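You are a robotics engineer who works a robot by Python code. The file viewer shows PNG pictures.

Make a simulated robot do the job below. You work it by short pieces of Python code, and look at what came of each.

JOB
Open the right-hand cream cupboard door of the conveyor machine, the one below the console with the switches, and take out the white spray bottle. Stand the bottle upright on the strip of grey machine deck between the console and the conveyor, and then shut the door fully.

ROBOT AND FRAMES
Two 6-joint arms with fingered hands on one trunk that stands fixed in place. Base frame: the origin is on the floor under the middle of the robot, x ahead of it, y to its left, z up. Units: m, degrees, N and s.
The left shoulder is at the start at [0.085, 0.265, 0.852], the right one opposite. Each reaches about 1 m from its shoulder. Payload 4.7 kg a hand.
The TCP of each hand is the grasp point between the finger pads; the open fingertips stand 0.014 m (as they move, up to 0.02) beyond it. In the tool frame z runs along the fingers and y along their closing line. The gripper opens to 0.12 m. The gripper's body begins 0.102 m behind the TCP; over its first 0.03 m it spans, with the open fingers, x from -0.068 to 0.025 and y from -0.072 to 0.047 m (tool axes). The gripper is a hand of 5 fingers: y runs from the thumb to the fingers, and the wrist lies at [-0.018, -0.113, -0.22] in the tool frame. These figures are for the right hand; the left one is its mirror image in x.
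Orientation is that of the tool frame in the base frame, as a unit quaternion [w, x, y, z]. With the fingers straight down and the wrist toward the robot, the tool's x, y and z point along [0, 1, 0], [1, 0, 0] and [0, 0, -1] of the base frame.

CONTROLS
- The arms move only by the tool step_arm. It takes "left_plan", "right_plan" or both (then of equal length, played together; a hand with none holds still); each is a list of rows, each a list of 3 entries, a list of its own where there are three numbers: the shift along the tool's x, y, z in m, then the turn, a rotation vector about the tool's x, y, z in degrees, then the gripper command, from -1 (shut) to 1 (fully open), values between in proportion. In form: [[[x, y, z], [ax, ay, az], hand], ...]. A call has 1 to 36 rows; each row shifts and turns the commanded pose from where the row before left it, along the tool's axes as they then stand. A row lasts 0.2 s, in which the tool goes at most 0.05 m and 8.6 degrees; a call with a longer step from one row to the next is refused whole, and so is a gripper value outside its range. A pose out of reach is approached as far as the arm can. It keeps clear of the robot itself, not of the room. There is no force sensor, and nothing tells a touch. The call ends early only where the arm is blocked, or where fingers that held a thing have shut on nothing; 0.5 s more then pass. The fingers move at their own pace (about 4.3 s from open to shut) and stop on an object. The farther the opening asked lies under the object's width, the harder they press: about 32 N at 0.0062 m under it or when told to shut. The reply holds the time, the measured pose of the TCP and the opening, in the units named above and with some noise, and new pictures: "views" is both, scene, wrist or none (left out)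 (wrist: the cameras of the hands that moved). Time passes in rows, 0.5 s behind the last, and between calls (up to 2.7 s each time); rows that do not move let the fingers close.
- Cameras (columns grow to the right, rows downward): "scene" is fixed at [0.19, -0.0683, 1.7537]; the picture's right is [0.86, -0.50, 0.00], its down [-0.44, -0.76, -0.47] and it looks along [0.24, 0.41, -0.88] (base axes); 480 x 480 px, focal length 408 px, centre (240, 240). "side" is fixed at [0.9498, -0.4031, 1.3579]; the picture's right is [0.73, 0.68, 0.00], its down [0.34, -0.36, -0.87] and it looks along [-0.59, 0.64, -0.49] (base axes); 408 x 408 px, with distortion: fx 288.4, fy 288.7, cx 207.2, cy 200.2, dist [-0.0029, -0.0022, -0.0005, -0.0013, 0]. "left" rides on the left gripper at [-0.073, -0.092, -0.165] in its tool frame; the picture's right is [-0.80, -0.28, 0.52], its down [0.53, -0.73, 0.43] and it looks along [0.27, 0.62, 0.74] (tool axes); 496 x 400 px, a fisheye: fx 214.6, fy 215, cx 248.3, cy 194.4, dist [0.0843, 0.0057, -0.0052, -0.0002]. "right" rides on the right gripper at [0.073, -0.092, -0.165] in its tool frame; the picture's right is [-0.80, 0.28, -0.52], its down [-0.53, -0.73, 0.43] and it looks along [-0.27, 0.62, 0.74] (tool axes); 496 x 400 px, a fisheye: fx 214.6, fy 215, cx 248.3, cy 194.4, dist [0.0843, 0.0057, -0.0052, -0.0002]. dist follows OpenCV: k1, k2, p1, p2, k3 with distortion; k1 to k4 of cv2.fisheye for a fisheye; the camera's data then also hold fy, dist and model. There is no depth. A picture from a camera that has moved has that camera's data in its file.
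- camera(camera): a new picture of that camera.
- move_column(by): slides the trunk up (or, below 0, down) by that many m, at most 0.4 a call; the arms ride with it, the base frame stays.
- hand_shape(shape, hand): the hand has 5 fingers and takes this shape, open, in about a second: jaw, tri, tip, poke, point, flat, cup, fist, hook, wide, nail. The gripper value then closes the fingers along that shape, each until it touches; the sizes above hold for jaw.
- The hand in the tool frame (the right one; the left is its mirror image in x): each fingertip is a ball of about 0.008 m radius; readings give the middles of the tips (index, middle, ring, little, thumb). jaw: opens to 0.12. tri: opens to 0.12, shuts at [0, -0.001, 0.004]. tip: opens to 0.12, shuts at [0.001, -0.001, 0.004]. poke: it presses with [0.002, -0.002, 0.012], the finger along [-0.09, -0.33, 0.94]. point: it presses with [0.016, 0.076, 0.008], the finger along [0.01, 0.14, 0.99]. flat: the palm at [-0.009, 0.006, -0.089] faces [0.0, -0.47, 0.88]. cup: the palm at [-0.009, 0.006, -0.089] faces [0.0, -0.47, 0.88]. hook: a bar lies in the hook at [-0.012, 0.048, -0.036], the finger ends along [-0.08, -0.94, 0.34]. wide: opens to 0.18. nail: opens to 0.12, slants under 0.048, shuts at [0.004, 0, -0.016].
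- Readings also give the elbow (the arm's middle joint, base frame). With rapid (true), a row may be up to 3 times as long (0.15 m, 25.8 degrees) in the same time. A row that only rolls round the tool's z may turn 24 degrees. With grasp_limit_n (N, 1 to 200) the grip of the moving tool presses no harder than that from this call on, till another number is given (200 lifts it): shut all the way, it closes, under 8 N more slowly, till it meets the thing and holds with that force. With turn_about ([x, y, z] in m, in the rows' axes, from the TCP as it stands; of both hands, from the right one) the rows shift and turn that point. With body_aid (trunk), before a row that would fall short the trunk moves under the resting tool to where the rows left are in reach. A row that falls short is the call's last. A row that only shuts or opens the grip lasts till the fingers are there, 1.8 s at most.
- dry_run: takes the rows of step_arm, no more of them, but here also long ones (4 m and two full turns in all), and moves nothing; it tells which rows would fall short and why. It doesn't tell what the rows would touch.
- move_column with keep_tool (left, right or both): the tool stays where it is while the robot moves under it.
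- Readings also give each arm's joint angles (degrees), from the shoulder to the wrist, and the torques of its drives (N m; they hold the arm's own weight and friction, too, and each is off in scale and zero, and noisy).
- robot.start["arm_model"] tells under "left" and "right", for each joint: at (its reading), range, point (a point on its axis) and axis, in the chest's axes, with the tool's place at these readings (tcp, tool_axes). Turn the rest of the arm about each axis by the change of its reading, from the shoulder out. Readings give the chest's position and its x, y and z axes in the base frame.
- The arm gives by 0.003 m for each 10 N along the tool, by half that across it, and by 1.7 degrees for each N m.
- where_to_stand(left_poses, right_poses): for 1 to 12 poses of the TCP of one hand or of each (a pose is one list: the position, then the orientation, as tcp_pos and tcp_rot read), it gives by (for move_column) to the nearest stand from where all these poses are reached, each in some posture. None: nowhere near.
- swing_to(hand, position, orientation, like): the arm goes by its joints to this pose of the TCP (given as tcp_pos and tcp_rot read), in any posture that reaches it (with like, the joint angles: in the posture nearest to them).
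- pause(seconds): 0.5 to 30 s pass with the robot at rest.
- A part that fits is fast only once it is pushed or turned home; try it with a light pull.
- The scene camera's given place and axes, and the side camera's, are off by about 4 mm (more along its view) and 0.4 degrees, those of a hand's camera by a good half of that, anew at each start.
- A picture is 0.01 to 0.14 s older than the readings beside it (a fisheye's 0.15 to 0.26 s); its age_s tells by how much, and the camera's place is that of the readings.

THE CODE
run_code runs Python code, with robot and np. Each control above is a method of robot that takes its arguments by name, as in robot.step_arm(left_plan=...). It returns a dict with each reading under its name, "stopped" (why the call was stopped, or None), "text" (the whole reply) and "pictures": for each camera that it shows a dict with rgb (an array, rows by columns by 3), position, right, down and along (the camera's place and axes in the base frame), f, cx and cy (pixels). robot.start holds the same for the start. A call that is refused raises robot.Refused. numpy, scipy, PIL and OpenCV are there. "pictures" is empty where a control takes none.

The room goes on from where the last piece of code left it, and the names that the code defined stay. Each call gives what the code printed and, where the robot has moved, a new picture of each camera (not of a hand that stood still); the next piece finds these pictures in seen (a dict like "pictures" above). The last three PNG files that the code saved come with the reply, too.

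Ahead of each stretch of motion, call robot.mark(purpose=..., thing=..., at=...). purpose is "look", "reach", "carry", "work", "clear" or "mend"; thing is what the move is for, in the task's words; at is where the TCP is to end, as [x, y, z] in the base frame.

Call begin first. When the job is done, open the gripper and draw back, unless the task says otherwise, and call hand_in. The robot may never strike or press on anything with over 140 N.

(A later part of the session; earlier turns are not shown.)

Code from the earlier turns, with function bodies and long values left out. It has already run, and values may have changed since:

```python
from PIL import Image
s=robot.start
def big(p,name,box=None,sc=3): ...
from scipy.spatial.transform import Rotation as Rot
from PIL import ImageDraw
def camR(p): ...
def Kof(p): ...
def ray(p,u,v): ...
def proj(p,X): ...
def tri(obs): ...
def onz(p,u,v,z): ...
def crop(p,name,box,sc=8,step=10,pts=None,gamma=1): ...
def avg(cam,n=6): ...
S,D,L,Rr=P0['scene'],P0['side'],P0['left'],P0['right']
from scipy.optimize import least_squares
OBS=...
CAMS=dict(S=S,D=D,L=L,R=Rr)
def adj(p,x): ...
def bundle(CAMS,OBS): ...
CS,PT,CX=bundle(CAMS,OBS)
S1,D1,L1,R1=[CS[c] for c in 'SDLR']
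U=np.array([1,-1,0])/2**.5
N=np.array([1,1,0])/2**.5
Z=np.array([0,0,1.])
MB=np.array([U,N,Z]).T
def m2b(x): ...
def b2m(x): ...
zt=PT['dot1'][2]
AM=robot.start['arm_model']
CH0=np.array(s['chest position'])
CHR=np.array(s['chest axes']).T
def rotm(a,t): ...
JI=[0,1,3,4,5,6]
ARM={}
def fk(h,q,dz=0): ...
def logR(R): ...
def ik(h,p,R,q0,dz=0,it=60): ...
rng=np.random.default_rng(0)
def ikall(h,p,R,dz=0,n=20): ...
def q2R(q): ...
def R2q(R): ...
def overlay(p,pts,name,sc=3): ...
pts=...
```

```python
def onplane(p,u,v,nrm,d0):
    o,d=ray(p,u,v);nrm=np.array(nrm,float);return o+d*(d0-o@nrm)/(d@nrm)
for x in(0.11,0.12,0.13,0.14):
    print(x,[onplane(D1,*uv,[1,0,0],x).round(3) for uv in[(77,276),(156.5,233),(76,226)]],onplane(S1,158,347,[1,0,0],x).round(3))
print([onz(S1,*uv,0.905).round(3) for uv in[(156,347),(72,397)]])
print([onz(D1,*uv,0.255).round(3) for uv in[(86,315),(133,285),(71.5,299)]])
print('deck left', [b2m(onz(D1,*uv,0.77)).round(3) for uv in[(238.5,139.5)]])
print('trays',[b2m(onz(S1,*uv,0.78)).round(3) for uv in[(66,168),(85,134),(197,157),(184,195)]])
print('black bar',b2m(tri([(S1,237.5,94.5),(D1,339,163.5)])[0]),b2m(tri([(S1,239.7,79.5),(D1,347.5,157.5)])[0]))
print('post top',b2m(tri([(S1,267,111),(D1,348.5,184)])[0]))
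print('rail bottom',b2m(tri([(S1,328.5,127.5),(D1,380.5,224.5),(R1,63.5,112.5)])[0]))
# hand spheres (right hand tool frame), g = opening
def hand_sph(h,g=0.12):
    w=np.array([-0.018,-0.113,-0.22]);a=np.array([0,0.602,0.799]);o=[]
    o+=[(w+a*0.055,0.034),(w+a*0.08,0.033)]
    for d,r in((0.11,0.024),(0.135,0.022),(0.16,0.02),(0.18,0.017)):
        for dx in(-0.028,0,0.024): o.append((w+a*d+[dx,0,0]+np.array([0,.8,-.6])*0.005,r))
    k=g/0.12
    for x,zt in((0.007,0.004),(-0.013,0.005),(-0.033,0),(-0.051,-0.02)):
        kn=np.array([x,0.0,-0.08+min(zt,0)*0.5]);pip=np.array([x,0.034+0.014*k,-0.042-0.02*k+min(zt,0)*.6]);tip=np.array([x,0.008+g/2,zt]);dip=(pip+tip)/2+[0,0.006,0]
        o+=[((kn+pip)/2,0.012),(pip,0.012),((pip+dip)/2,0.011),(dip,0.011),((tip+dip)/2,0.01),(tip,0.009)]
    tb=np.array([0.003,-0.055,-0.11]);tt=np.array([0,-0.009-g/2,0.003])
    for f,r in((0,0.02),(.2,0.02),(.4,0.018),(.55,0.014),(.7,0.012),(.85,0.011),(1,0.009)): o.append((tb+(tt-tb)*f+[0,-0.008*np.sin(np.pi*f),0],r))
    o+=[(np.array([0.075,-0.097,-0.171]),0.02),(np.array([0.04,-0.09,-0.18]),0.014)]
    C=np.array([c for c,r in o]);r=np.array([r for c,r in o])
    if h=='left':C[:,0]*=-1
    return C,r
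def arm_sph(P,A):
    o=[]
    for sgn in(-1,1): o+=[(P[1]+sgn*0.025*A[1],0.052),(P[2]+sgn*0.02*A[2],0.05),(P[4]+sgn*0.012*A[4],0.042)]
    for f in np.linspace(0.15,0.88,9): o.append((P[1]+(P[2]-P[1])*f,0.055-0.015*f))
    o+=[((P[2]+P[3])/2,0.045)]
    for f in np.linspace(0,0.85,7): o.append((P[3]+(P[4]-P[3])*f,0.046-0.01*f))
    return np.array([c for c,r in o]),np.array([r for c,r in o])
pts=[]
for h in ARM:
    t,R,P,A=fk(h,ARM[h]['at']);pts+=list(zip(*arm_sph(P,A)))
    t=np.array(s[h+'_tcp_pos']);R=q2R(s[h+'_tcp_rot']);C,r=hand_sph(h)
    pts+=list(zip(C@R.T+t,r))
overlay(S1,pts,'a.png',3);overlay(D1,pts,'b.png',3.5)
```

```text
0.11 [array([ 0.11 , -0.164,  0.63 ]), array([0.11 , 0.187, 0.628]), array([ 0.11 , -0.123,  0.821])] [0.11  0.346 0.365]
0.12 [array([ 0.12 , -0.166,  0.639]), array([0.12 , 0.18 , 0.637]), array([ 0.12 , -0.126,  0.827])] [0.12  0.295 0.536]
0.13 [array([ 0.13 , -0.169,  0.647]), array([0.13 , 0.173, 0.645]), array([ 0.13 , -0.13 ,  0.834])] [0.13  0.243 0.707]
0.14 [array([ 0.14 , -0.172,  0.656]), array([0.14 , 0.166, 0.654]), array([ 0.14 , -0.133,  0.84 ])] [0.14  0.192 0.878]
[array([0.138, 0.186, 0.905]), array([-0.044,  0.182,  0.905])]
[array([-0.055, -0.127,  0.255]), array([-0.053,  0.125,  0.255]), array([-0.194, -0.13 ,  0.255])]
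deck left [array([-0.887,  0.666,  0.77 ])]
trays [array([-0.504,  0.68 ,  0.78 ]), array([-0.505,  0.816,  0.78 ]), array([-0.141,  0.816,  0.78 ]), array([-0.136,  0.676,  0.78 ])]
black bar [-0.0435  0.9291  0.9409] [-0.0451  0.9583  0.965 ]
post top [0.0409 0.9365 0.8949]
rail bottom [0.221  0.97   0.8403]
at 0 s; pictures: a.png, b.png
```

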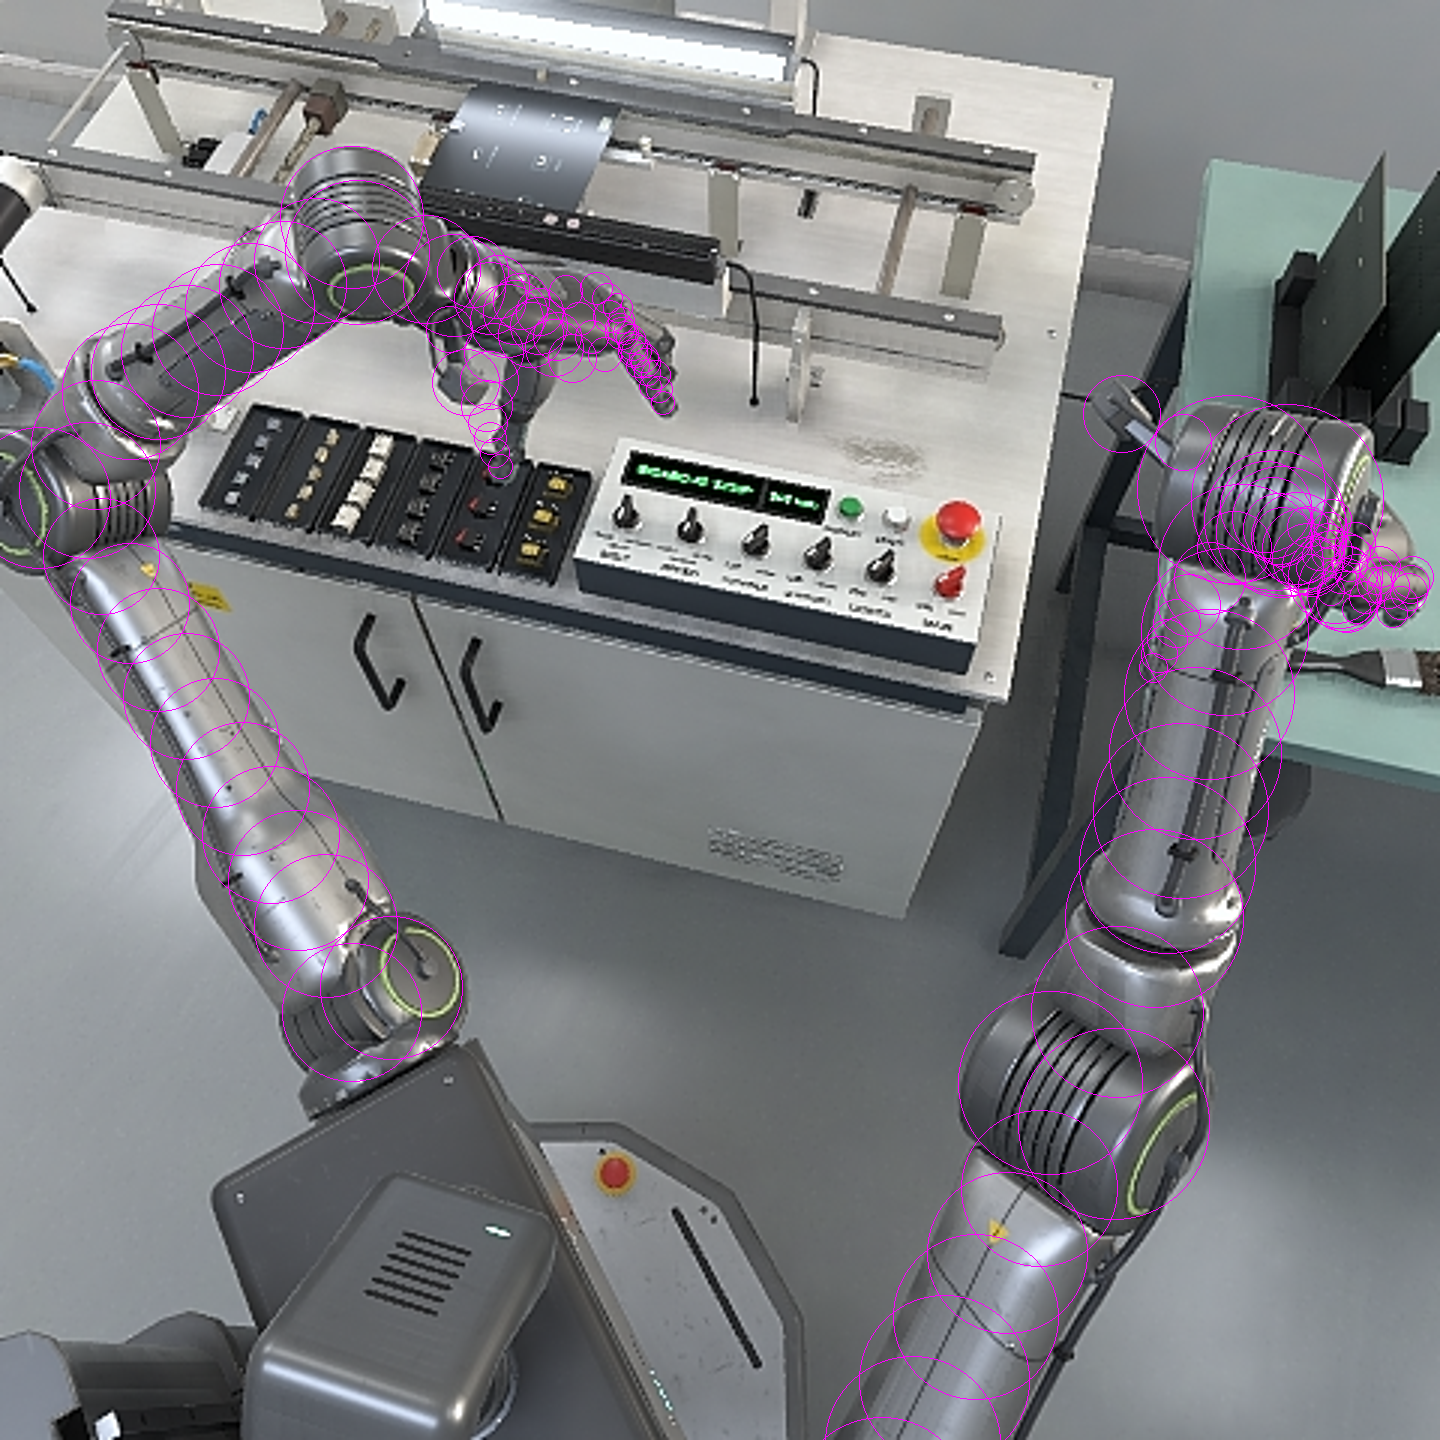

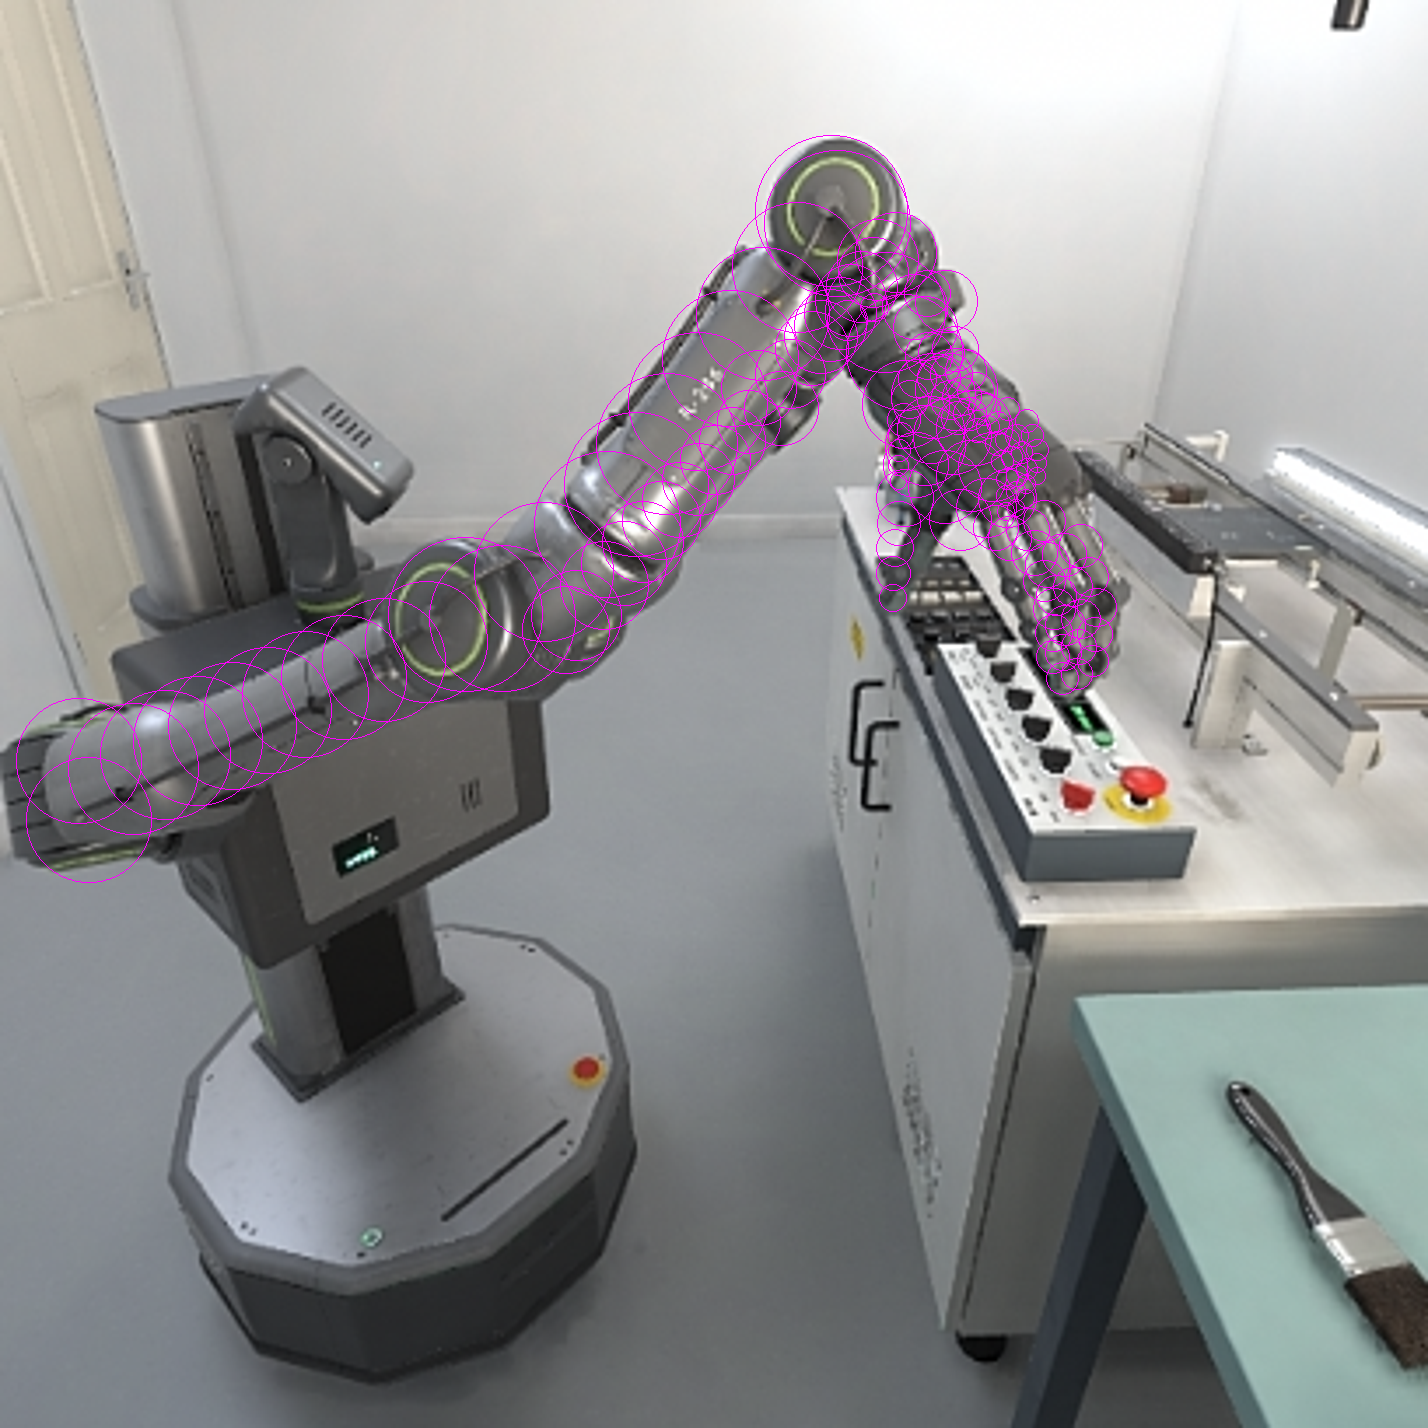

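```python
import functools,time
@functools.lru_cache(None)
def hand_sph(h,g=0.12):
    w=np.array([-0.018,-0.113,-0.22]);a=np.array([0,0.602,0.799]);o=[]
    o+=[(w+a*0.055,0.034),(w+a*0.08,0.033)]
    for d,r in((0.11,0.024),(0.135,0.022),(0.16,0.02),(0.18,0.018)):
        for dx in(-0.028,0,0.024): o.append((w+a*d+[dx,0,0]+np.array([0,.8,-.6])*(d-0.08)*0.12,r))
    k=g/0.12
    for x,zt in((0.007,0.004),(-0.013,0.005),(-0.033,0),(-0.053,-0.02)):
        kn=np.array([x,0.012,-0.078+min(zt,0)*0.5]);pip=np.array([x,0.042+0.02*k,-0.036-0.014*k+min(zt,0)*.6]);tip=np.array([x,0.008+g/2,zt]);dip=(pip+tip)/2+[0,0.006,0.003]
        o+=[(kn,0.014),((kn+pip)/2,0.012),(pip,0.012),((pip+dip)/2,0.011),(dip,0.011),((tip+dip)/2,0.01),(tip,0.009)]
    tb=np.array([0.003,-0.035,-0.11]);tt=np.array([0,-0.009-g/2,0.003])
    for f,r in((0,0.022),(.2,0.02),(.4,0.018),(.55,0.014),(.7,0.012),(.85,0.011),(1,0.009)): o.append((tb+(tt-tb)*f+[0,-0.008*(1-k)*np.sin(np.pi*f),0],r))
    o+=[(np.array([0.075,-0.097,-0.171]),0.02),(np.array([0.04,-0.09,-0.18]),0.014)]
    C=np.array([c for c,r in o]);r=np.array([r for c,r in o])
    if h=='left':C[:,0]*=-1
    return C,r
def sdbox(X,lo,hi):
    lo=np.array(lo);hi=np.array(hi);d=np.maximum(lo-X,X-hi);return np.linalg.norm(np.maximum(d,0),axis=1)+np.minimum(d.max(1),0)
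ENV={'leftcab':([-0.89,0.677,0.1],[-0.30,1.55,0.77]),'top':([-0.89,0.668,0.70],[0.303,1.55,0.771]),
'rside':([0.27,0.695,0.1],[0.30,1.55,0.77]),'floor':([-0.89,0.695,0],[0.3,1.55,0.13]),
'lhandle':([-0.365,0.63,0.49],[-0.353,0.677,0.645]),'console':([-0.112,0.682,0.77],[0.261,0.83,0.826]),'knobs':([-0.095,0.71,0.82],[0.25,0.76,0.855]),'estop':([0.11,0.765,0.82],[0.247,0.82,0.86]),
'trays':([-0.51,0.675,0.77],[-0.135,0.82,0.80]),'rail':([-0.8,0.968,0.838],[0.222,1.3,0.91]),'bar':([-0.52,0.928,0.88],[-0.03,0.97,0.967]),'post':([0.035,0.934,0.77],[0.055,1.0,0.896]),'cable':([-0.03,0.945,0.77],[0,0.958,0.95]),
'table':([0.42,0.668,0],[1.8,1.41,0.80]),'leftstuff':([-0.89,0.7,0.77],[-0.62,0.95,1.0])}
HG=np.array([0.289,0.686,0])
def Rz(d): return rotm([0,0,1],np.radians(d))
def doorpt(x,th): return HG+Rz(th)@(np.array(x,float)-HG)
DOOR={'door':([-0.298,0.677,0.10],[0.29,0.696,0.697]),'handle':([-0.245,0.63,0.49],[-0.233,0.677,0.645])}
def clear(h,q,dz,th,g,skip=(),extra=None,detail=False):
    t,R,P,A=fk(h,q,dz);Ca,ra=arm_sph(P,A);C,r=hand_sph(h,round(g,3));C=C@R.T+t
    X=np.vstack([Ca,C]);rr=np.r_[ra,r]
    if extra is not None: X=np.vstack([X,extra[0]@R.T+t]);rr=np.r_[rr,extra[1]]
    M=X@MB;out={}
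    for k,(lo,hi) in ENV.items():
        if k not in skip: out[k]=(sdbox(M,lo,hi)-rr).min()
    Md=(M-HG)@Rz(th)+HG
    for k,(lo,hi) in DOOR.items():
        if k not in skip: out[k]=(sdbox(Md,lo,hi)-rr).min()
    far=np.linalg.norm(X-P[1],axis=1)>0.15;far[len(ra):]=True
    out['trunk']=(sdbox(X[far],[-0.06,-0.186,0.645+dz],[0.14,0.186,0.905+dz])-rr[far]).min()
    out['column']=(sdbox(X[far],[-0.22,-0.14,0.2],[-0.05,0.14,1.2+dz])-rr[far]).min()
    d=np.c_[np.hypot(X[:,0],X[:,1])-0.298,X[:,2]-0.265];out['base']=(np.linalg.norm(np.maximum(d,0),axis=1)+np.minimum(d.max(1),0)-rr).min()
    if detail: return out
    k=min(out,key=out.get);return round(float(out[k]),3),k
def handR(yaw,pitch,roll=0):
    # left hand, machine frame: little finger down, fingers along n turned by yaw (ccw), pitched down
    R0=np.array([[0,0,-1],[-1,0,0],[0,1,0.]]).T
    return MB@Rz(yaw)@rotm([1,0,0],np.radians(-pitch))@R0@Rz(roll)
def margin(h,q): return np.minimum(q-ARM[h]['rng'][:,0],ARM[h]['rng'][:,1]-q).min()
HB=np.array([-0.239,0.636,0.585])
t0=time.time()
for dz in(0,0.12,0.25):
  for yaw in(0,-30,-50,-70):
    for pitch in(0,30):
        for q in ikall('left',m2b(HB),handR(yaw,pitch),dz,8):
            q0=q.copy();c0=clear('left',q,dz,0,0.05,('handle',));last=0;why=''
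            for th in range(2,46,2):
                q2,ok=ik('left',m2b(doorpt(HB,th)),handR(yaw+th,pitch),q,dz)
                c=clear('left',q2,dz,th,0.01,('handle','door','leftcab','lhandle'))
                if not ok or c[0]<0.015: why=(ok,c);break
                q=q2;last=th
            print(dz,yaw,pitch,q0.round(),c0,last,q.round(),why)
print(time.time()-t0)
```

```text
0 0 0 [-28.  25. 139. 114.  94. -18.] (0.027, 'door') 10 [-29.   0. 143.  95.  85. -25.] (True, (0.007, 'column'))
0 0 0 [-28.  25. 139. -66. -94. 162.] (0.027, 'door') 10 [-29.   0. 143. -85. -85. 155.] (True, (0.007, 'column'))
0 -30 0 [ -49.   44.  138.  -60.  -70. -170.] (0.011, 'door') 0 [ -49.   44.  138.  -60.  -70. -170.] (False, (0.105, 'top'))
0 -30 0 [-49.  44. 138. 120.  70.  10.] (0.011, 'door') 6 [-49.  28. 143. 114.  67.  -1.] (False, (0.082, 'trunk'))
0 -50 0 [ -59.   59.  130.  -73.  -58. -142.] (0.003, 'door') 14 [ -61.   20.  144.  -79.  -46. -169.] (False, (0.054, 'trunk'))
0 -50 0 [-59.  59. 130. 107.  58.  38.] (0.003, 'door') 14 [-61.  20. 144. 101.  46.  11.] (False, (0.054, 'trunk'))
0 -70 0 [-64.  71. 118.  84.  54.  69.] (-0.01, 'door') 2 [-65.  68. 121.  85.  54.  65.] (False, (0.104, 'top'))
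0 -70 0 [ -64.   71.  118.  -96.  -54. -111.] (-0.01, 'door') 2 [ -65.   68.  121.  -95.  -54. -115.] (False, (0.104, 'top'))
0.12 0 0 [-29.  16. 120. 106.  81.  -1.] (0.027, 'door') 10 [-32.  -2. 123.  91.  82.  -3.] (True, (0.003, 'column'))
0.12 0 30 [ -26.   28.  136.  -42. -105.  150.] (0.025, 'door') 12 [ -28.    0.  141.  -67. -101.  138.] (True, (0.009, 'trunk'))
0.12 0 30 [-26.  28. 136. 138. 105. -30.] (0.025, 'door') 12 [-28.   0. 141. 113. 101. -42.] (True, (0.009, 'trunk'))
0.12 -30 0 [-43.  28. 119. 104.  54.  20.] (0.011, 'door') 12 [-48.   3. 126.  90.  53.  13.] (True, (0.011, 'column'))
0.12 -30 0 [ -43.   28.  119.  -76.  -54. -160.] (0.011, 'door') 12 [ -48.    3.  126.  -90.  -53. -167.] (True, (0.011, 'column'))
0.12 -30 30 [-45.  44. 136. 147.  72. -19.] (0.009, 'door') 10 [-46.  17. 144. 135.  73. -35.] (False, (0.05, 'trunk'))
0.12 -30 30 [-45.  44. 136. -33. -72. 161.] (0.009, 'door') 10 [-46.  17. 144. -45. -73. 145.] (False, (0.05, 'trunk'))
0.12 -50 0 [-48.  40. 112.  88.  42.  47.] (0.003, 'door') 18 [-57.   2. 125.  73.  38.  32.] (True, (0.004, 'trunk'))
0.12 -50 0 [ -49.   40.  112.  -92.  -42. -133.] (0.003, 'door') 18 [ -57.    2.  125. -107.  -38. -148.] (True, (0.004, 'trunk'))
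0.12 -50 30 [-55.  57. 129. 139.  49.  -2.] (0.0, 'door') 14 [-58.  20. 143. 135.  52. -32.] (False, (0.056, 'trunk'))
0.12 -70 0 [-49.  49. 101.  57.  40.  84.] (-0.01, 'door') 24 [-64.   2. 123.  45.  31.  60.] (True, (0.006, 'trunk'))
0.12 -70 30 [-60.  68. 118. 110.  32.  29.] (-0.011, 'door') 20 [-66.  19. 142. 130.  33. -30.] (False, (0.051, 'trunk'))
0.25 0 0 [ -25.   11.   95.  -83.  -76. -160.] (0.027, 'door') 12 [ -28.   -3.   98.  -93.  -85. -161.] (True, (0.005, 'column'))
0.25 0 0 [-25.  11.  95.  97.  76.  20.] (0.027, 'door') 12 [-28.  -3.  98.  87.  85.  19.] (True, (0.005, 'column'))
0.25 0 30 [-27.  17. 115. 131.  85. -19.] (0.025, 'door') 12 [-30.  -1. 119. 114.  89. -20.] (True, (0.009, 'trunk'))
0.25 0 30 [-27.  17. 115. -49. -85. 161.] (0.025, 'door') 12 [-30.  -1. 119. -66. -89. 160.] (True, (0.009, 'trunk'))
0.25 -30 30 [-40.  28. 115. -46. -53. 163.] (0.009, 'door') 14 [-46.   1. 123. -63. -56. 158.] (True, (-0.001, 'column'))
0.25 -30 30 [-40.  28. 115. 134.  53. -17.] (0.01, 'door') 14 [-46.   1. 123. 117.  56. -22.] (True, (-0.001, 'column'))
0.25 -50 0 [-38.  28.  87.  60.  41.  69.] (0.003, 'door') 18 [-48.   1. 100.  57.  47.  52.] (True, (0.007, 'column'))
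0.25 -50 30 [-45.  37. 109. 126.  31.  -5.] (0.0, 'door') 18 [-54.   2. 122. 113.  37. -19.] (True, (0.003, 'column'))
0.25 -70 0 [-36.  36.  76.  30.  46. 102.] (-0.01, 'door') 24 [-52.   1.  98.  35.  44.  72.] (True, (0.005, 'column'))
0.25 -70 0 [ -36.   36.   76. -150.  -46.  -78.] (-0.01, 'door') 24 [ -52.    1.   98. -145.  -44. -108.] (True, (0.005, 'column'))
0.25 -70 30 [ -46.   46.  100. -101.  -15. -137.] (-0.011, 'door') 8 [ -52.   35.  110.  -78.  -20. -168.] (False, (0.109, 'trunk'))
0.25 -70 30 [-46.  46. 100.  79.  15.  43.] (-0.011, 'door') 24 [-60.   1. 121.  99.  20.  -9.] (True, (0.004, 'trunk'))
1.3526513576507568
at 0 s; pictures: none, as the robot has not moved
```

```python
t0=time.time();res=[]
for dz in(0,0.1,0.2,0.3,0.4,0.5):
 for roll in(0,180):
  for yaw in(20,0,-20,-40,-60):
    for pitch in(-20,0,25,45,60):
        for q in ikall('left',m2b(HB),handR(yaw,pitch,roll),dz,8):
            if q[4]>0: continue
            q0=q.copy();c0=clear('left',q,dz,0,0.04,('handle',));last=0;why=''
            for th in range(2,46,2):
                q2,ok=ik('left',m2b(doorpt(HB,th)),handR(yaw+th,pitch,roll),q,dz)
                c=clear('left',q2,dz,th,0.01,('handle','door','leftcab','lhandle'))
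                if not ok or c[0]<0.015: why=(ok,c);break
                q=q2;last=th
            if last>=26 and c0[0]>-0.005: print(dz,roll,yaw,pitch,q0.round(),c0,last,q.round(),why)
print(time.time()-t0)
```

```text
0.3 180 -20 45 [ -41.   54.   95.  141.  -25. -162.] (0.02, 'door') 30 [-60.   2. 126.  37. -16. -90.] (True, (0.006, 'trunk'))
0.3 180 -20 60 [ -38.   59.   95.  120.  -32. -128.] (0.008, 'door') 34 [-59.   1. 132.  27. -33. -69.] (True, (-0.001, 'column'))
0.3 180 -40 45 [ -35.   57.   84.  138.  -48. -169.] (0.012, 'door') 36 [ -62.   -0.  125.   66.  -25. -128.] (True, (-0.001, 'trunk'))
0.3 180 -60 0 [  -8.   44.   22.  146. -111.  131.] (-0.003, 'lhandle') 38 [-54.   2.  92. 149. -57. 117.] (True, (0.01, 'trunk'))
0.4 180 0 45 [ -34.   38.   86.  132.  -13. -158.] (0.009, 'door') 26 [-50.  -0. 108. -44.  -8.  -5.] (True, (-0.01, 'column'))
0.4 180 0 60 [ -32.   43.   87.  101.  -22. -112.] (-0.004, 'door') 28 [-50.   4. 114.   4. -20. -37.] (True, (0.014, 'trunk'))
0.4 180 -20 45 [ -31.   43.   76.  135.  -36. -169.] (0.02, 'door') 30 [ -52.    2.  107.   83.   -8. -139.] (True, (0.003, 'column'))
0.4 180 -20 60 [ -28.   47.   78.  115.  -40. -138.] (0.008, 'door') 34 [-52.   0. 114.  36. -21. -81.] (True, (-0.01, 'column'))
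0.4 180 -40 25 [-21.  41.  49. 147. -69. 153.] (0.011, 'door') 34 [-52.  -0.  92. 149. -32. 134.] (True, (-0.005, 'column'))
0.5 0 -60 25 [ -13.   23.   28. -160.  -48.  -87.] (-0.003, 'door') 26 [ -32.   -3.   58. -128.  -51. -128.] (True, (0.006, 'column'))
0.5 180 0 60 [ -22.   35.   64.  118.  -28. -142.] (-0.004, 'door') 30 [-43.   0.  93. -16.  -7. -19.] (True, (0.01, 'column'))
14.340659618377686
at 0 s; pictures: none, as the robot has not moved
```

```python
t0=time.time()
seeds=[np.array(x,float) for x in([-40,50,100,140,-40,-160],[-40,50,100,140,-40,140],[-40,30,110,-40,40,0],[-50,10,120,60,-30,-100],[-50,10,120,60,40,60],[-50,10,120,-100,-40,-100])]
for roll in(180,0):
 for dz in(0,0.1,0.2,0.3):
  for pitch in(0,20,40):
    line=f'roll{roll} dz{dz} p{pitch}: '
    for th in(0,10,20,30,36,41):
        good=[]
        for yaw in range(20,-101,-10):
            for sd in seeds:
                q,ok=ik('left',m2b(doorpt(HB,th)),handR(yaw+th,pitch,roll),sd,dz,25)
                if ok:
                    c=clear('left',q,dz,th,0.012,('handle',),detail=True)
                    if min(c['trunk'],c['column'],c['base'])>0.025 and min(c.values())>0.003: good.append(yaw)
                    break
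        line+=f' {th}:{(max(good),min(good)) if good else None}'
    print(line)
print(time.time()-t0)
```

```text
roll180 dz0 p0:  0:(20, -50) 10:(-80, -80) 20:None 30:None 36:None 41:None
roll180 dz0 p20:  0:None 10:None 20:None 30:None 36:None 41:None
roll180 dz0 p40:  0:None 10:None 20:None 30:None 36:None 41:None
roll180 dz0.1 p0:  0:(20, -50) 10:(20, -80) 20:(-10, -80) 30:(-80, -80) 36:None 41:None
roll180 dz0.1 p20:  0:(20, -50) 10:(10, -70) 20:None 30:None 36:None 41:None
roll180 dz0.1 p40:  0:(20, 20) 10:None 20:None 30:None 36:None 41:None
roll180 dz0.2 p0:  0:(20, -50) 10:(20, -80) 20:(-10, -80) 30:(-40, -80) 36:(-60, -80) 41:(-80, -80)
roll180 dz0.2 p20:  0:(20, -50) 10:(20, -70) 20:(0, -70) 30:(-50, -70) 36:(-70, -70) 41:None
roll180 dz0.2 p40:  0:(20, -40) 10:(20, -70) 20:(10, -70) 30:(-40, -70) 36:(-70, -70) 41:None
roll180 dz0.3 p0:  0:(20, -50) 10:(20, -80) 20:(-10, -80) 30:(-40, -80) 36:(-60, -80) 41:(-80, -80)
roll180 dz0.3 p20:  0:(20, -50) 10:(20, -70) 20:(-10, -70) 30:(-40, -70) 36:(-60, -70) 41:None
roll180 dz0.3 p40:  0:(20, -40) 10:(20, -70) 20:(10, -70) 30:(-30, -70) 36:(-50, -70) 41:(-70, -70)
roll0 dz0 p0:  0:(20, -60) 10:(20, -60) 20:None 30:None 36:None 41:None
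roll0 dz0 p20:  0:(-40, -40) 10:None 20:None 30:None 36:None 41:None
roll0 dz0 p40:  0:None 10:None 20:None 30:None 36:None 41:None
roll0 dz0.1 p0:  0:(20, -60) 10:(20, -60) 20:(-60, -60) 30:None 36:None 41:None
roll0 dz0.1 p20:  0:(10, -60) 10:(10, -60) 20:(-60, -60) 30:None 36:None 41:None
roll0 dz0.1 p40:  0:(-10, -50) 10:None 20:None 30:None 36:None 41:None
roll0 dz0.2 p0:  0:(20, -60) 10:(20, -60) 20:(-60, -60) 30:None 36:None 41:None
roll0 dz0.2 p20:  0:(20, -60) 10:(20, -60) 20:(-60, -60) 30:None 36:None 41:None
roll0 dz0.2 p40:  0:(10, -50) 10:(0, -50) 20:None 30:None 36:None 41:None
roll0 dz0.3 p0:  0:(20, -60) 10:(20, -60) 20:(-60, -60) 30:None 36:None 41:None
roll0 dz0.3 p20:  0:(20, -60) 10:(20, -60) 20:(-60, -60) 30:None 36:None 41:None
roll0 dz0.3 p40:  0:(20, -50) 10:(20, -50) 20:None 30:None 36:None 41:None
30.868208408355713
at 0 s; pictures: none, as the robot has not moved
```

```python
OFF=np.array([0,0,-0.008])  # bar in tool frame
def doorpose(th,wy,pitch,zb=0.58):
    R=handR(wy,pitch,180);b=m2b(doorpt([-0.239,0.636,zb],th));return b-R@OFF,R
for dz in(0.2,0.25,0.3):
  for pitch in(10,20,30,40):
    for wy in(-25,-35):
        sols=[q for q in ikall('left',*doorpose(0,wy,pitch),dz,14)]
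        for q in sols:
            q0=q.copy();mm=99;m5=99;last=None
            for th in range(0,44,1):
                q2,ok=ik('left',*doorpose(th,wy,pitch),q,dz);c=clear('left',q2,dz,th,0.012,('handle',),detail=True)
                if not ok or min(c['trunk'],c['column'],c['base'])<0.025 or c['door']<0.006: break
                q=q2;last=th;mm=min(mm,margin('left',q));m5=min(m5,abs(q[4]))
            print(dz,pitch,wy,q0.round(),last,q.round(),'mar',round(mm),'j5',round(m5),ok,{k:round(c[k],3) for k in('trunk','column','door')})
print('place')
for roll in(0,180):
  for dz in(0,0.2,0.4):
    for pitch in(10,30):
      for yaw in(0,-30,-60):
        o=[(q.round(),clear('left',q,dz,38,0.05)) for q in ikall('left',m2b([0.11,0.89,0.91]),handR(yaw,pitch,roll),dz,10) if q[4]<0]
        if o: print(roll,dz,pitch,yaw,o[0])
```

```text
0.2 10 -25 [-45.  51.  93.   7.  43. -49.] 39 [-65.   4. 119. -50.  42. -35.] mar 1 j5 37 True {'trunk': np.float64(0.023), 'column': np.float64(0.043), 'door': np.float64(0.013)}
0.2 10 -35 [-42.  54.  86.  -2.  53. -41.] 39 [-63.  11. 118. -51.  46. -31.] mar 3 j5 43 True {'trunk': np.float64(0.044), 'column': np.float64(0.079), 'door': np.float64(0.005)}
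0.2 20 -25 [-47.  56.  98.   6.  35. -40.] 36 [-66.  11. 125. -58.  32. -15.] mar 0 j5 26 False {'trunk': np.float64(0.043), 'column': np.float64(0.076), 'door': np.float64(0.014)}
0.2 20 -35 [-45.  59.  91.  -5.  45. -31.] 38 [-64.  15. 125. -62.  38. -12.] mar 2 j5 33 True {'trunk': np.float64(0.054), 'column': np.float64(0.09), 'door': np.float64(0.005)}
0.2 30 -25 [-49.  62. 101.   2.  28. -27.] 36 [-66.  14. 131. -80.  28.  14.] mar 0 j5 18 False {'trunk': np.float64(0.051), 'column': np.float64(0.084), 'door': np.float64(0.014)}
0.2 30 -35 [-46.  64.  95.  -9.  39. -19.] 37 [-64.  20. 130. -78.  34.  13.] mar 2 j5 26 True {'trunk': np.float64(0.067), 'column': np.float64(0.104), 'door': np.float64(0.005)}
0.2 40 -25 [-49.  67. 103.  -7.  24.  -8.] 41 [ -66.    6.  138. -109.   39.   43.] mar 0 j5 12 False {'trunk': np.float64(0.026), 'column': np.float64(0.05), 'door': np.float64(0.009)}
0.2 40 -35 [-47.  69.  98. -17.  35.  -3.] 34 [-62.  30. 134. -92.  30.  39.] mar 4 j5 20 True {'trunk': np.float64(0.095), 'column': np.float64(0.136), 'door': np.float64(0.006)}
0.25 10 -25 [-40.  45.  84.  -1.  47. -45.] 39 [-61.   3. 110. -46.  45. -41.] mar 5 j5 42 True {'trunk': np.float64(0.021), 'column': np.float64(0.043), 'door': np.float64(0.013)}
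0.25 10 -35 [-37.  48.  77. -10.  58. -39.] 39 [-59.  10. 109. -49.  49. -36.] mar 7 j5 48 True {'trunk': np.float64(0.04), 'column': np.float64(0.079), 'door': np.float64(0.005)}
0.25 20 -25 [-42.  50.  89.  -5.  38. -34.] 39 [-63.   4. 117. -60.  38. -20.] mar 3 j5 32 True {'trunk': np.float64(0.024), 'column': np.float64(0.049), 'door': np.float64(0.013)}
0.25 20 -35 [-39.  52.  83. -14.  50. -28.] 38 [-60.  13. 116. -60.  42. -18.] mar 6 j5 39 True {'trunk': np.float64(0.049), 'column': np.float64(0.087), 'door': np.float64(0.005)}
0.25 30 -25 [-43.  54.  94. -13.  31. -18.] 40 [-64.   4. 124. -82.  35.   6.] mar 2 j5 23 True {'trunk': np.float64(0.022), 'column': np.float64(0.045), 'door': np.float64(0.012)}
0.25 30 -35 [-41.  56.  88. 160. -43. 166.] 25 [-57.  35. 114. 133. -31. 172.] mar 0 j5 31 False {'trunk': np.float64(0.113), 'column': np.float64(0.157), 'door': np.float64(0.014)}
0.25 30 -35 [-41.  56.  88. -20.  43. -14.] 37 [-60.  16. 122. -75.  37.   5.] mar 6 j5 31 True {'trunk': np.float64(0.059), 'column': np.float64(0.098), 'door': np.float64(0.005)}
0.25 40 -25 [-43.  59.  97. -25.  28.   3.] 41 [ -63.    4.  130. -104.   38.   34.] mar 3 j5 19 True {'trunk': np.float64(0.022), 'column': np.float64(0.045), 'door': np.float64(0.009)}
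0.25 40 -35 [-41.  60.  91. -30.  39.   3.] 34 [-59.  25. 126. -88.  34.  30.] mar 7 j5 27 True {'trunk': np.float64(0.083), 'column': np.float64(0.124), 'door': np.float64(0.006)}
0.3 10 -25 [-34.  41.  73.  -7.  53. -44.] 38 [-56.   4. 100. -41.  48. -47.] mar 10 j5 47 True {'trunk': np.float64(0.024), 'column': np.float64(0.045), 'door': np.float64(0.013)}
0.3 10 -35 [-31.  43.  66. -15.  64. -39.] 39 [-54.   9.  99. -47.  53. -42.] mar 12 j5 52 True {'trunk': np.float64(0.038), 'column': np.float64(0.075), 'door': np.float64(0.005)}
0.3 20 -25 [-37.  44.  80. -13.  43. -32.] 39 [-58.   4. 107. -55.  40. -28.] mar 8 j5 37 True {'trunk': np.float64(0.022), 'column': np.float64(0.042), 'door': np.float64(0.013)}
0.3 20 -35 [-34.  46.  73. -20.  55. -28.] 38 [-56.  11. 106. -57.  45. -25.] mar 10 j5 43 True {'trunk': np.float64(0.044), 'column': np.float64(0.086), 'door': np.float64(0.005)}
0.3 20 -35 [-34.  46.  73. 160. -55. 152.] 38 [-56.  11. 106. 123. -45. 155.] mar 4 j5 43 True {'trunk': np.float64(0.044), 'column': np.float64(0.086), 'door': np.float64(0.005)}
0.3 30 -25 [-38.  48.  85. -21.  36. -15.] 40 [-60.   3. 115. -75.  36.  -3.] mar 6 j5 29 True {'trunk': np.float64(0.02), 'column': np.float64(0.04), 'door': np.float64(0.012)}
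0.3 30 -25 [-38.  48.  85. 159. -36. 165.] 29 [-56.  20. 110. 125. -29. 171.] mar 1 j5 29 False {'trunk': np.float64(0.072), 'column': np.float64(0.114), 'door': np.float64(0.014)}
0.3 30 -35 [-35.  50.  79. 153. -48. 167.] 29 [-54.  26. 108. 124. -36. 172.] mar 0 j5 36 False {'trunk': np.float64(0.088), 'column': np.float64(0.132), 'door': np.float64(0.013)}
0.3 30 -35 [-35.  50.  79. -27.  48. -13.] 37 [-56.  14. 113. -71.  39.  -3.] mar 10 j5 36 True {'trunk': np.float64(0.053), 'column': np.float64(0.094), 'door': np.float64(0.005)}
0.3 40 -25 [-38.  52.  89. -34.  33.   5.] 40 [-59.   5. 121. -96.  36.  25.] mar 7 j5 24 True {'trunk': np.float64(0.025), 'column': np.float64(0.049), 'door': np.float64(0.01)}
0.3 40 -35 [-35.  53.  83. -37.  44.   4.] 34 [-55.  21. 117. -84.  36.  22.] mar 11 j5 32 True {'trunk': np.float64(0.074), 'column': np.float64(0.116), 'door': np.float64(0.006)}
place
0 0 10 0 (array([  55.,   27.,   97.,  -61., -109.,  116.]), (-0.021, 'top'))
0 0 10 -30 (array([  45.,   43.,  116.,  -20., -105.,  119.]), (-0.036, 'top'))
0 0 10 -60 (array([ 30.,  70., 117.,  21., -73., 136.]), (-0.034, 'trays'))
0 0 30 -60 (array([ 42.,  68., 112.,  34., -92., 114.]), (-0.038, 'top'))
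0 0.2 10 0 (array([  37.,   19.,   95.,  -64., -101.,  135.]), (-0.001, 'door'))
0 0.2 10 -30 (array([ 24.,  31., 113., -33., -86., 130.]), (0.009, 'knobs'))
0 0.2 10 -60 (array([ 12.,  53., 115.,  -0., -57., 137.]), (0.007, 'post'))
0 0.2 30 -30 (array([  33.,   36.,  112.,  -20., -105.,  116.]), (0.014, 'console'))
0 0.4 10 0 (array([ 28.,  12.,  75., -69., -89., 162.]), (0.002, 'estop'))
0 0.4 10 -30 (array([ 13.,  20.,  95., -51., -63., 150.]), (0.009, 'knobs'))
0 0.4 30 0 (array([  31.,   16.,   81.,  -52., -101.,  142.]), (0.034, 'estop'))
0 0.4 30 -30 (array([ 18.,  24., 100., -32., -81., 127.]), (0.027, 'post'))
0 0.4 30 -60 (array([  9.,  39., 102.,  -1., -55., 115.]), (0.008, 'post'))
180 0 10 0 (array([ 37.,  67., 116.,  33., -68., -42.]), (-0.032, 'trays'))
180 0 10 -30 (array([ 26.,  83., 102.,  93., -33., -86.]), (0.004, 'knobs'))
180 0 10 -60 (array([ -51.,  145.,   67., -114.,  -81.,  160.]), (0.001, 'bar'))
180 0 30 -30 (array([ 42.,  77.,  92.,  93., -64., -78.]), (-0.02, 'trays'))
180 0.2 10 0 (array([ 17.,  53., 116.,  14., -53., -43.]), (-0.009, 'knobs'))
180 0.2 10 -30 (array([  11.,   68.,  102.,   89.,  -24., -102.]), (0.004, 'knobs'))
180 0.2 10 -60 (array([  22.,   65.,   74.,  135.,  -64., -154.]), (0.0, 'bar'))
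180 0.2 30 -30 (array([ 20.,  70.,  98.,  88., -46., -86.]), (0.03, 'post'))
180 0.2 30 -60 (array([  32.,   65.,   72.,  118.,  -77., -130.]), (0.022, 'bar'))
180 0.4 10 0 (array([  7.,  35., 101.,   1., -28., -50.]), (-0.009, 'knobs'))
180 0.4 10 -30 (array([   6.,   48.,   87.,  109.,  -26., -146.]), (0.004, 'knobs'))
180 0.4 30 0 (array([ 12.,  42., 102.,  24., -47., -50.]), (0.039, 'post'))
180 0.4 30 -30 (array([  12.,   52.,   88.,   87.,  -41., -108.]), (0.03, 'post'))
180 0.4 30 -60 (array([  25.,   53.,   60.,  113.,  -76., -150.]), (0.022, 'bar'))
at 0 s; pictures: none, as the robot has not moved
```

```python
for pos in([-0.15,0.78,0.52],[0.05,0.78,0.52],[-0.15,0.78,0.26],[0.05,0.78,0.26]):
  print(pos)
  for roll in(0,180):
   for dz in(-0.1,0.1,0.27):
    for pitch in(25,):
      for yaw in(-10,-35,-60):
        o=[(q.round(),clear('left',q,dz,38,0.08)) for q in ikall('left',m2b(pos),handR(yaw,pitch,roll),dz,14) if q[4]>0]
        if o: print('  ',roll,dz,pitch,yaw,o[0])
DZ=0.27
pg,Rg=doorpose(0,-28,25)
qs=ARM['left']['at']
qp,ok=ik('left',pg-Rg[:,2]*0.09,Rg,[-40,50,85,-15,42,-22],DZ);print(qp,ok)
for f in np.linspace(0,1,15):
    q=qs+(qp-qs)*f;t,R,P,A=fk('left',q,DZ);print(q.round(),b2m(t).round(3),clear('left',q,DZ,0,0.12))
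```

```text
[-0.15, 0.78, 0.52]
   0 0.1 25 -10 (array([-11.,  29., 113., 140.,  86., -27.]), (0.028, 'top'))
   0 0.1 25 -35 (array([-23.,  41., 114., 149.,  59., -24.]), (0.04, 'top'))
   0 0.1 25 -60 (array([-30.,  53., 106., 146.,  27., -12.]), (0.026, 'leftcab'))
   0 0.27 25 -10 (array([ -8.,  19.,  82., 125.,  66.,  -7.]), (0.015, 'door'))
   0 0.27 25 -35 (array([-17.,  26.,  84., 123.,  39.,  -6.]), (0.04, 'top'))
   0 0.27 25 -60 (array([-19.,  35.,  76.,  82.,  13.,  36.]), (0.026, 'leftcab'))
   180 -0.1 25 -60 (array([-36.,  97.,  83.,   6.,  67., -13.]), (-0.12, 'leftcab'))
   180 0.1 25 -10 (array([-31.,  61., 104.,  39.,   3., -56.]), (0.01, 'lhandle'))
   180 0.1 25 -35 (array([-27.,  65.,  87., -20.,  38.,  -2.]), (-0.057, 'leftcab'))
   180 0.1 25 -60 (array([-12.,  64.,  65., -35.,  76.,  -2.]), (-0.119, 'leftcab'))
   180 0.27 25 -10 (array([-19.,  41.,  76., -25.,  21., -13.]), (0.016, 'lhandle'))
   180 0.27 25 -35 (array([-11.,  46.,  56., -36.,  56., -11.]), (-0.059, 'leftcab'))
[0.05, 0.78, 0.52]
   0 -0.1 25 -10 (array([ 20.,  15., 122., 124., 107., -62.]), (-0.051, 'door'))
   0 -0.1 25 -35 (array([ 10.,  30., 132., 154.,  97., -60.]), (-0.053, 'door'))
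   0 0.1 25 -10 (array([  8.,   7., 100., 120.,  85., -36.]), (-0.055, 'handle'))
   0 0.1 25 -35 (array([ -3.,  16., 110., 139.,  64., -46.]), (-0.023, 'door'))
   0 0.1 25 -60 (array([ -9.,  31., 110., 162.,  42., -54.]), (0.032, 'door'))
   0 0.27 25 -10 (array([  9.,   5.,  68., 112.,  72.,  -8.]), (-0.05, 'door'))
   0 0.27 25 -35 (array([ -1.,  11.,  79., 117.,  46., -18.]), (-0.05, 'door'))
   0 0.27 25 -60 (array([ -6.,  21.,  79., 126.,  18., -24.]), (0.016, 'door'))
   180 -0.1 25 -35 (array([ -9.,  78., 115., -80.,  18.,  79.]), (-0.016, 'lhandle'))
   180 -0.1 25 -60 (array([  0.,  74.,  96., -43.,  53.,  34.]), (-0.039, 'leftcab'))
   180 0.1 25 -10 (array([  -9.,   39.,  110., -152.,   27.,  117.]), (0.042, 'top'))
   180 0.1 25 -35 (array([ -7.,  49.,  97., -77.,  31.,  46.]), (0.019, 'top'))
   180 0.1 25 -60 (array([  2.,  51.,  78., -58.,  63.,  19.]), (-0.002, 'leftcab'))
   180 0.27 25 -10 (array([ -6.,  26.,  82., -98.,  12.,  48.]), (0.044, 'top'))
   180 0.27 25 -35 (array([ -1.,  34.,  68., -61.,  40.,   9.]), (0.017, 'top'))
   180 0.27 25 -60 (array([ 12.,  38.,  41., -62.,  75.,  -7.]), (-0.028, 'top'))
[-0.15, 0.78, 0.26]
   0 -0.1 25 -10 (array([-11.,  25., 103., 135.,  78., -21.]), (0.01, 'door'))
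   0 -0.1 25 -35 (array([-22.,  34., 105., 142.,  51., -21.]), (0.021, 'door'))
   0 -0.1 25 -60 (array([-27.,  45.,  97., 136.,  20.,  -9.]), (0.022, 'door'))
   0 0.1 25 -10 (array([ -2.,  16.,  58., 114.,  58.,  11.]), (-0.028, 'door'))
   0 0.1 25 -35 (array([-10.,  22.,  61.,  98.,  34.,  20.]), (0.02, 'door'))
   0 0.1 25 -60 (array([-10.,  29.,  50.,  32.,  23.,  81.]), (0.026, 'leftcab'))
   180 -0.1 25 -10 (array([-27.,  52.,  96., -22.,   8.,  -3.]), (0.019, 'leftcab'))
   180 -0.1 25 -35 (array([-21.,  57.,  78., -29.,  44.,  -2.]), (-0.057, 'leftcab'))
   180 -0.1 25 -60 (array([ -6.,  57.,  54., -42.,  82.,  -7.]), (-0.12, 'leftcab'))
   180 0.1 25 -10 (array([-10.,  34.,  53., -21.,  35., -25.]), (0.016, 'leftcab'))
[0.05, 0.78, 0.26]
   0 -0.1 25 -10 (array([  7.,   6.,  91., 118.,  80., -27.]), (-0.049, 'door'))
   0 -0.1 25 -35 (array([ -4.,  14., 100., 133.,  57., -38.]), (-0.034, 'door'))
   0 -0.1 25 -60 (array([ -9.,  26., 100., 155.,  33., -50.]), (0.002, 'door'))
   0 0.1 25 -10 (array([ 17.,   5.,  38., 105.,  66.,  15.]), (-0.051, 'door'))
   0 0.1 25 -35 (array([ 5., 10., 54., 97., 41.,  8.]), (-0.054, 'door'))
   0 0.1 25 -60 (array([ 1., 18., 54., 65., 18., 36.]), (-0.035, 'door'))
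   180 -0.1 25 -10 (array([  -9.,   33.,  101., -144.,   21.,  102.]), (-0.002, 'door'))
   180 -0.1 25 -35 (array([ -6.,  43.,  89., -73.,  34.,  33.]), (-0.011, 'door'))
   180 -0.1 25 -60 (array([  4.,  46.,  68., -60.,  67.,  12.]), (-0.032, 'door'))
   180 0.1 25 -10 (array([ -0.,  22.,  59., -40.,  18., -16.]), (-0.025, 'door'))
   180 0.1 25 -35 (array([  7.,  29.,  40., -50.,  50., -15.]), (-0.004, 'door'))
[-52.8865  52.7867  95.6107  -3.2089  40.3636 -35.0786] True
[ 44. 116. 102. 113. -90.  23.] [-0.08   0.668  1.294] (0.194, 'trunk')
[ 37. 112. 102. 105. -81.  19.] [-0.053  0.735  1.253] (0.199, 'trunk')
[ 30. 107. 101.  97. -72.  15.] [-0.035  0.795  1.205] (0.203, 'trunk')
[ 23. 103. 101.  88. -62.  11.] [-0.026  0.847  1.151] (0.195, 'bar')
[ 16.  98. 100.  80. -53.   7.] [-0.026  0.889  1.092] (0.12, 'bar')
[  9.  94. 100.  72. -44.   2.] [-0.034  0.919  1.031] (0.049, 'bar')
[  2.  89. 100.  63. -34.  -2.] [-0.049  0.936  0.969] (0.009, 'bar')
[ -5.  85.  99.  55. -25.  -6.] [-0.07   0.939  0.907] (-0.015, 'cable')
[-12.  80.  99.  47. -16. -10.] [-0.095  0.927  0.848] (-0.03, 'bar')
[-18.  75.  98.  38.  -6. -14.] [-0.124  0.901  0.793] (-0.007, 'top')
[-25.  71.  98.  30.   3. -18.] [-0.154  0.861  0.742] (-0.046, 'top')
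[-32.  66.  97.  22.  12. -23.] [-0.185  0.806  0.698] (-0.054, 'top')
[-39.  62.  97.  13.  22. -27.] [-0.216  0.739  0.661] (-0.045, 'top')
[-46.  57.  96.   5.  31. -31.] [-0.246  0.66   0.633] (-0.018, 'leftcab')
[-53.  53.  96.  -3.  40. -35.] [-0.274  0.57   0.615] (0.023, 'lhandle')
at 0 s; pictures: none, as the robot has not moved
```

```python
q=qs.copy();t,R,_,_=fk('left',q,0)
for dz in np.linspace(0,DZ,5):
    q,ok=ik('left',t,R,q,dz);print(q.round(),ok,clear('left',q,dz,0,0.12))
assert ok
robot.mark(purpose='reach',thing='right-hand cupboard door handle',at=[float(x) for x in pg])
r=robot.move_column(by=DZ,keep_tool='left');print(r['text'])
```

```text
[ 44. 116. 102. 113. -90.  23.] True (0.155, 'knobs')
[ 44. 111. 112. 107. -90.  32.] False (0.175, 'knobs')
[ 41. 101. 121.  95. -89.  39.] False (0.169, 'knobs')
[ 36.  96. 128.  90. -89.  42.] False (0.169, 'knobs')
[ 25.  92. 130.  84. -88.  43.] False (0.146, 'knobs')
Traceback (most recent call last):
  File "code15", line 5, in <module>
    assert ok
           ^^
AssertionError
at 0 s; pictures: none, as the robot has not moved
```

```python
from scipy.optimize import minimize
from scipy.special import comb
def bez(Cp,n):
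    k=len(Cp)-1;t=np.linspace(0,1,n)[:,None];B=np.hstack([comb(k,i)*t**i*(1-t)**(k-i) for i in range(k+1)]);return B@np.array(Cp)
def optpath(h,qa,qb,dz,th,gfun,want=0.06,nc=3,n=26,extra=None,init=None,skip=(),enddir=None,startdir=None,costf=None,wrot=0.012):
    ca=clear(h,qa,dz,th,gfun(0),skip,extra)[0];cb=clear(h,qb,dz,th,gfun(1),skip,extra)[0]
    ss=np.linspace(0,1,n);need=np.minimum(want,np.minimum(ca+ss*0.25,cb+(1-ss)*0.25))
    lo,hi=ARM[h]['rng'].T
    def res(x):
        Q=bez([qa,*x.reshape(-1,6),qb],n);F=[fk(h,q,dz) for q in Q];T=np.array([f[0] for f in F]);r=[]
        r+=list(np.diff(T,axis=0).ravel()*3)+list(np.diff(T,2,axis=0).ravel()*5)+list(np.diff(Q,axis=0).ravel()*0.006)
        for i in range(n-1): r+=list(np.degrees(logR(F[i][1].T@F[i+1][1]))*wrot)
        for i,q in enumerate(Q):
            c=clear(h,q,dz,th,gfun(ss[i]),skip,extra,detail=True);r+=[30*max(0,need[i]-v) for v in c.values()]
            r+=list(0.2*np.maximum(0,4-np.minimum(q-lo,hi-q)))
            if costf: r+=list(costf(ss[i],q,F[i]))
        if enddir is not None: d=T[-1]-T[-2];r+=list(1.0*(d/np.linalg.norm(d)-enddir))
        if startdir is not None: d=T[1]-T[0];r+=list(1.0*(d/np.linalg.norm(d)-startdir))
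        return np.array(r)
    x0=np.linspace(qa,qb,nc+2)[1:-1].ravel() if init is None else np.array(init,float).ravel()
    o=least_squares(res,x0,x_scale=10,diff_step=None,max_nfev=60)
    return np.array([qa,*o.x.reshape(-1,6),qb]),o.cost
def show(h,Q,dz,th,gfun,skip=(),extra=None):
    for i,q in enumerate(Q):
        t,R,P,A=fk(h,q,dz);print(q.round(),b2m(t).round(3),'z',b2m(R[:,2]).round(2),clear(h,q,dz,th,gfun(i/max(1,len(Q)-1)),skip,extra))
gf=lambda s_:0.12-0.06*min(1,s_*1.5)
ppre=pg-Rg[:,2]*0.075+np.array([0,0,0.01])
qp,ok=ik('left',ppre,Rg,qp,DZ)
ed=Rg[:,2]+np.array([0,0,-0.8]);ed/=np.linalg.norm(ed)
t0=time.time()
Cp,c=optpath('left',qs,qp,DZ,0,gf,want=0.08,init=[[10,80,120,85,-70,10],[-30,60,130,55,-30,0],[-60,55,115,25,10,-20]],enddir=ed)
print(c,time.time()-t0);show('left',bez(Cp,21),DZ,0,gf)
```

```text
0.24982128901815198 14.094825267791748
[ 44. 116. 102. 113. -90.  23.] [-0.08   0.668  1.294] z [ 0.  0. -1.] (0.194, 'trunk')
[ 38. 118. 109. 114. -85.  22.] [-0.058  0.653  1.247] z [-0.09  0.   -1.  ] (0.193, 'trunk')
[ 32. 118. 115. 114. -80.  21.] [-0.042  0.641  1.201] z [-0.15  0.01 -0.99] (0.193, 'trunk')
[ 27. 117. 121. 112. -75.  19.] [-0.03   0.632  1.155] z [-0.2   0.02 -0.98] (0.194, 'trunk')
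[ 23. 116. 125. 110. -70.  17.] [-0.022  0.624  1.11 ] z [-0.22  0.03 -0.97] (0.195, 'trunk')
[ 17. 114. 129. 107. -65.  14.] [-0.017  0.616  1.065] z [-0.24  0.05 -0.97] (0.196, 'knobs')
[ 12. 112. 132. 102. -61.  11.] [-0.014  0.607  1.02 ] z [-0.23  0.07 -0.97] (0.158, 'knobs')
[  6. 109. 135.  98. -57.   8.] [-0.014  0.598  0.975] z [-0.22  0.08 -0.97] (0.125, 'knobs')
[ -1. 106. 137.  93. -52.   4.] [-0.018  0.586  0.93 ] z [-0.19  0.09 -0.98] (0.103, 'knobs')
[ -8. 102. 139.  87. -48.  -1.] [-0.025  0.573  0.886] z [-0.16  0.1  -0.98] (0.087, 'console')
[-16.  99. 140.  81. -43.  -5.] [-0.037  0.558  0.844] z [-0.11  0.1  -0.99] (0.078, 'console')
[-24.  95. 140.  75. -38. -10.] [-0.052  0.543  0.805] z [-0.06  0.12 -0.99] (0.087, 'console')
[-32.  91. 140.  68. -33. -15.] [-0.071  0.53   0.77 ] z [-0.01  0.14 -0.99] (0.091, 'top')
[-40.  87. 139.  62. -27. -20.] [-0.095  0.52   0.739] z [ 0.04  0.19 -0.98] (0.1, 'top')
[-47.  83. 137.  54. -20. -24.] [-0.123  0.515  0.712] z [ 0.08  0.26 -0.96] (0.107, 'top')
[-54.  79. 134.  47. -13. -28.] [-0.156  0.516  0.691] z [ 0.11  0.35 -0.93] (0.11, 'handle')
[-59.  74. 129.  38.  -5. -32.] [-0.191  0.523  0.674] z [ 0.14  0.46 -0.88] (0.091, 'handle')
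[-62.  70. 124.  29.   4. -34.] [-0.225  0.535  0.662] z [ 0.17  0.58 -0.79] (0.078, 'handle')
[-62.  65. 116.  20.  14. -36.] [-0.255  0.549  0.652] z [ 0.22  0.7  -0.68] (0.071, 'handle')
[-59.  59. 107.   9.  26. -36.] [-0.272  0.565  0.64 ] z [ 0.3   0.77 -0.55] (0.057, 'handle')
[-52.  54.  96.  -3.  39. -34.] [-0.267  0.582  0.618] z [ 0.43  0.8  -0.42] (0.045, 'handle')
at 0 s; pictures: none, as the robot has not moved
```

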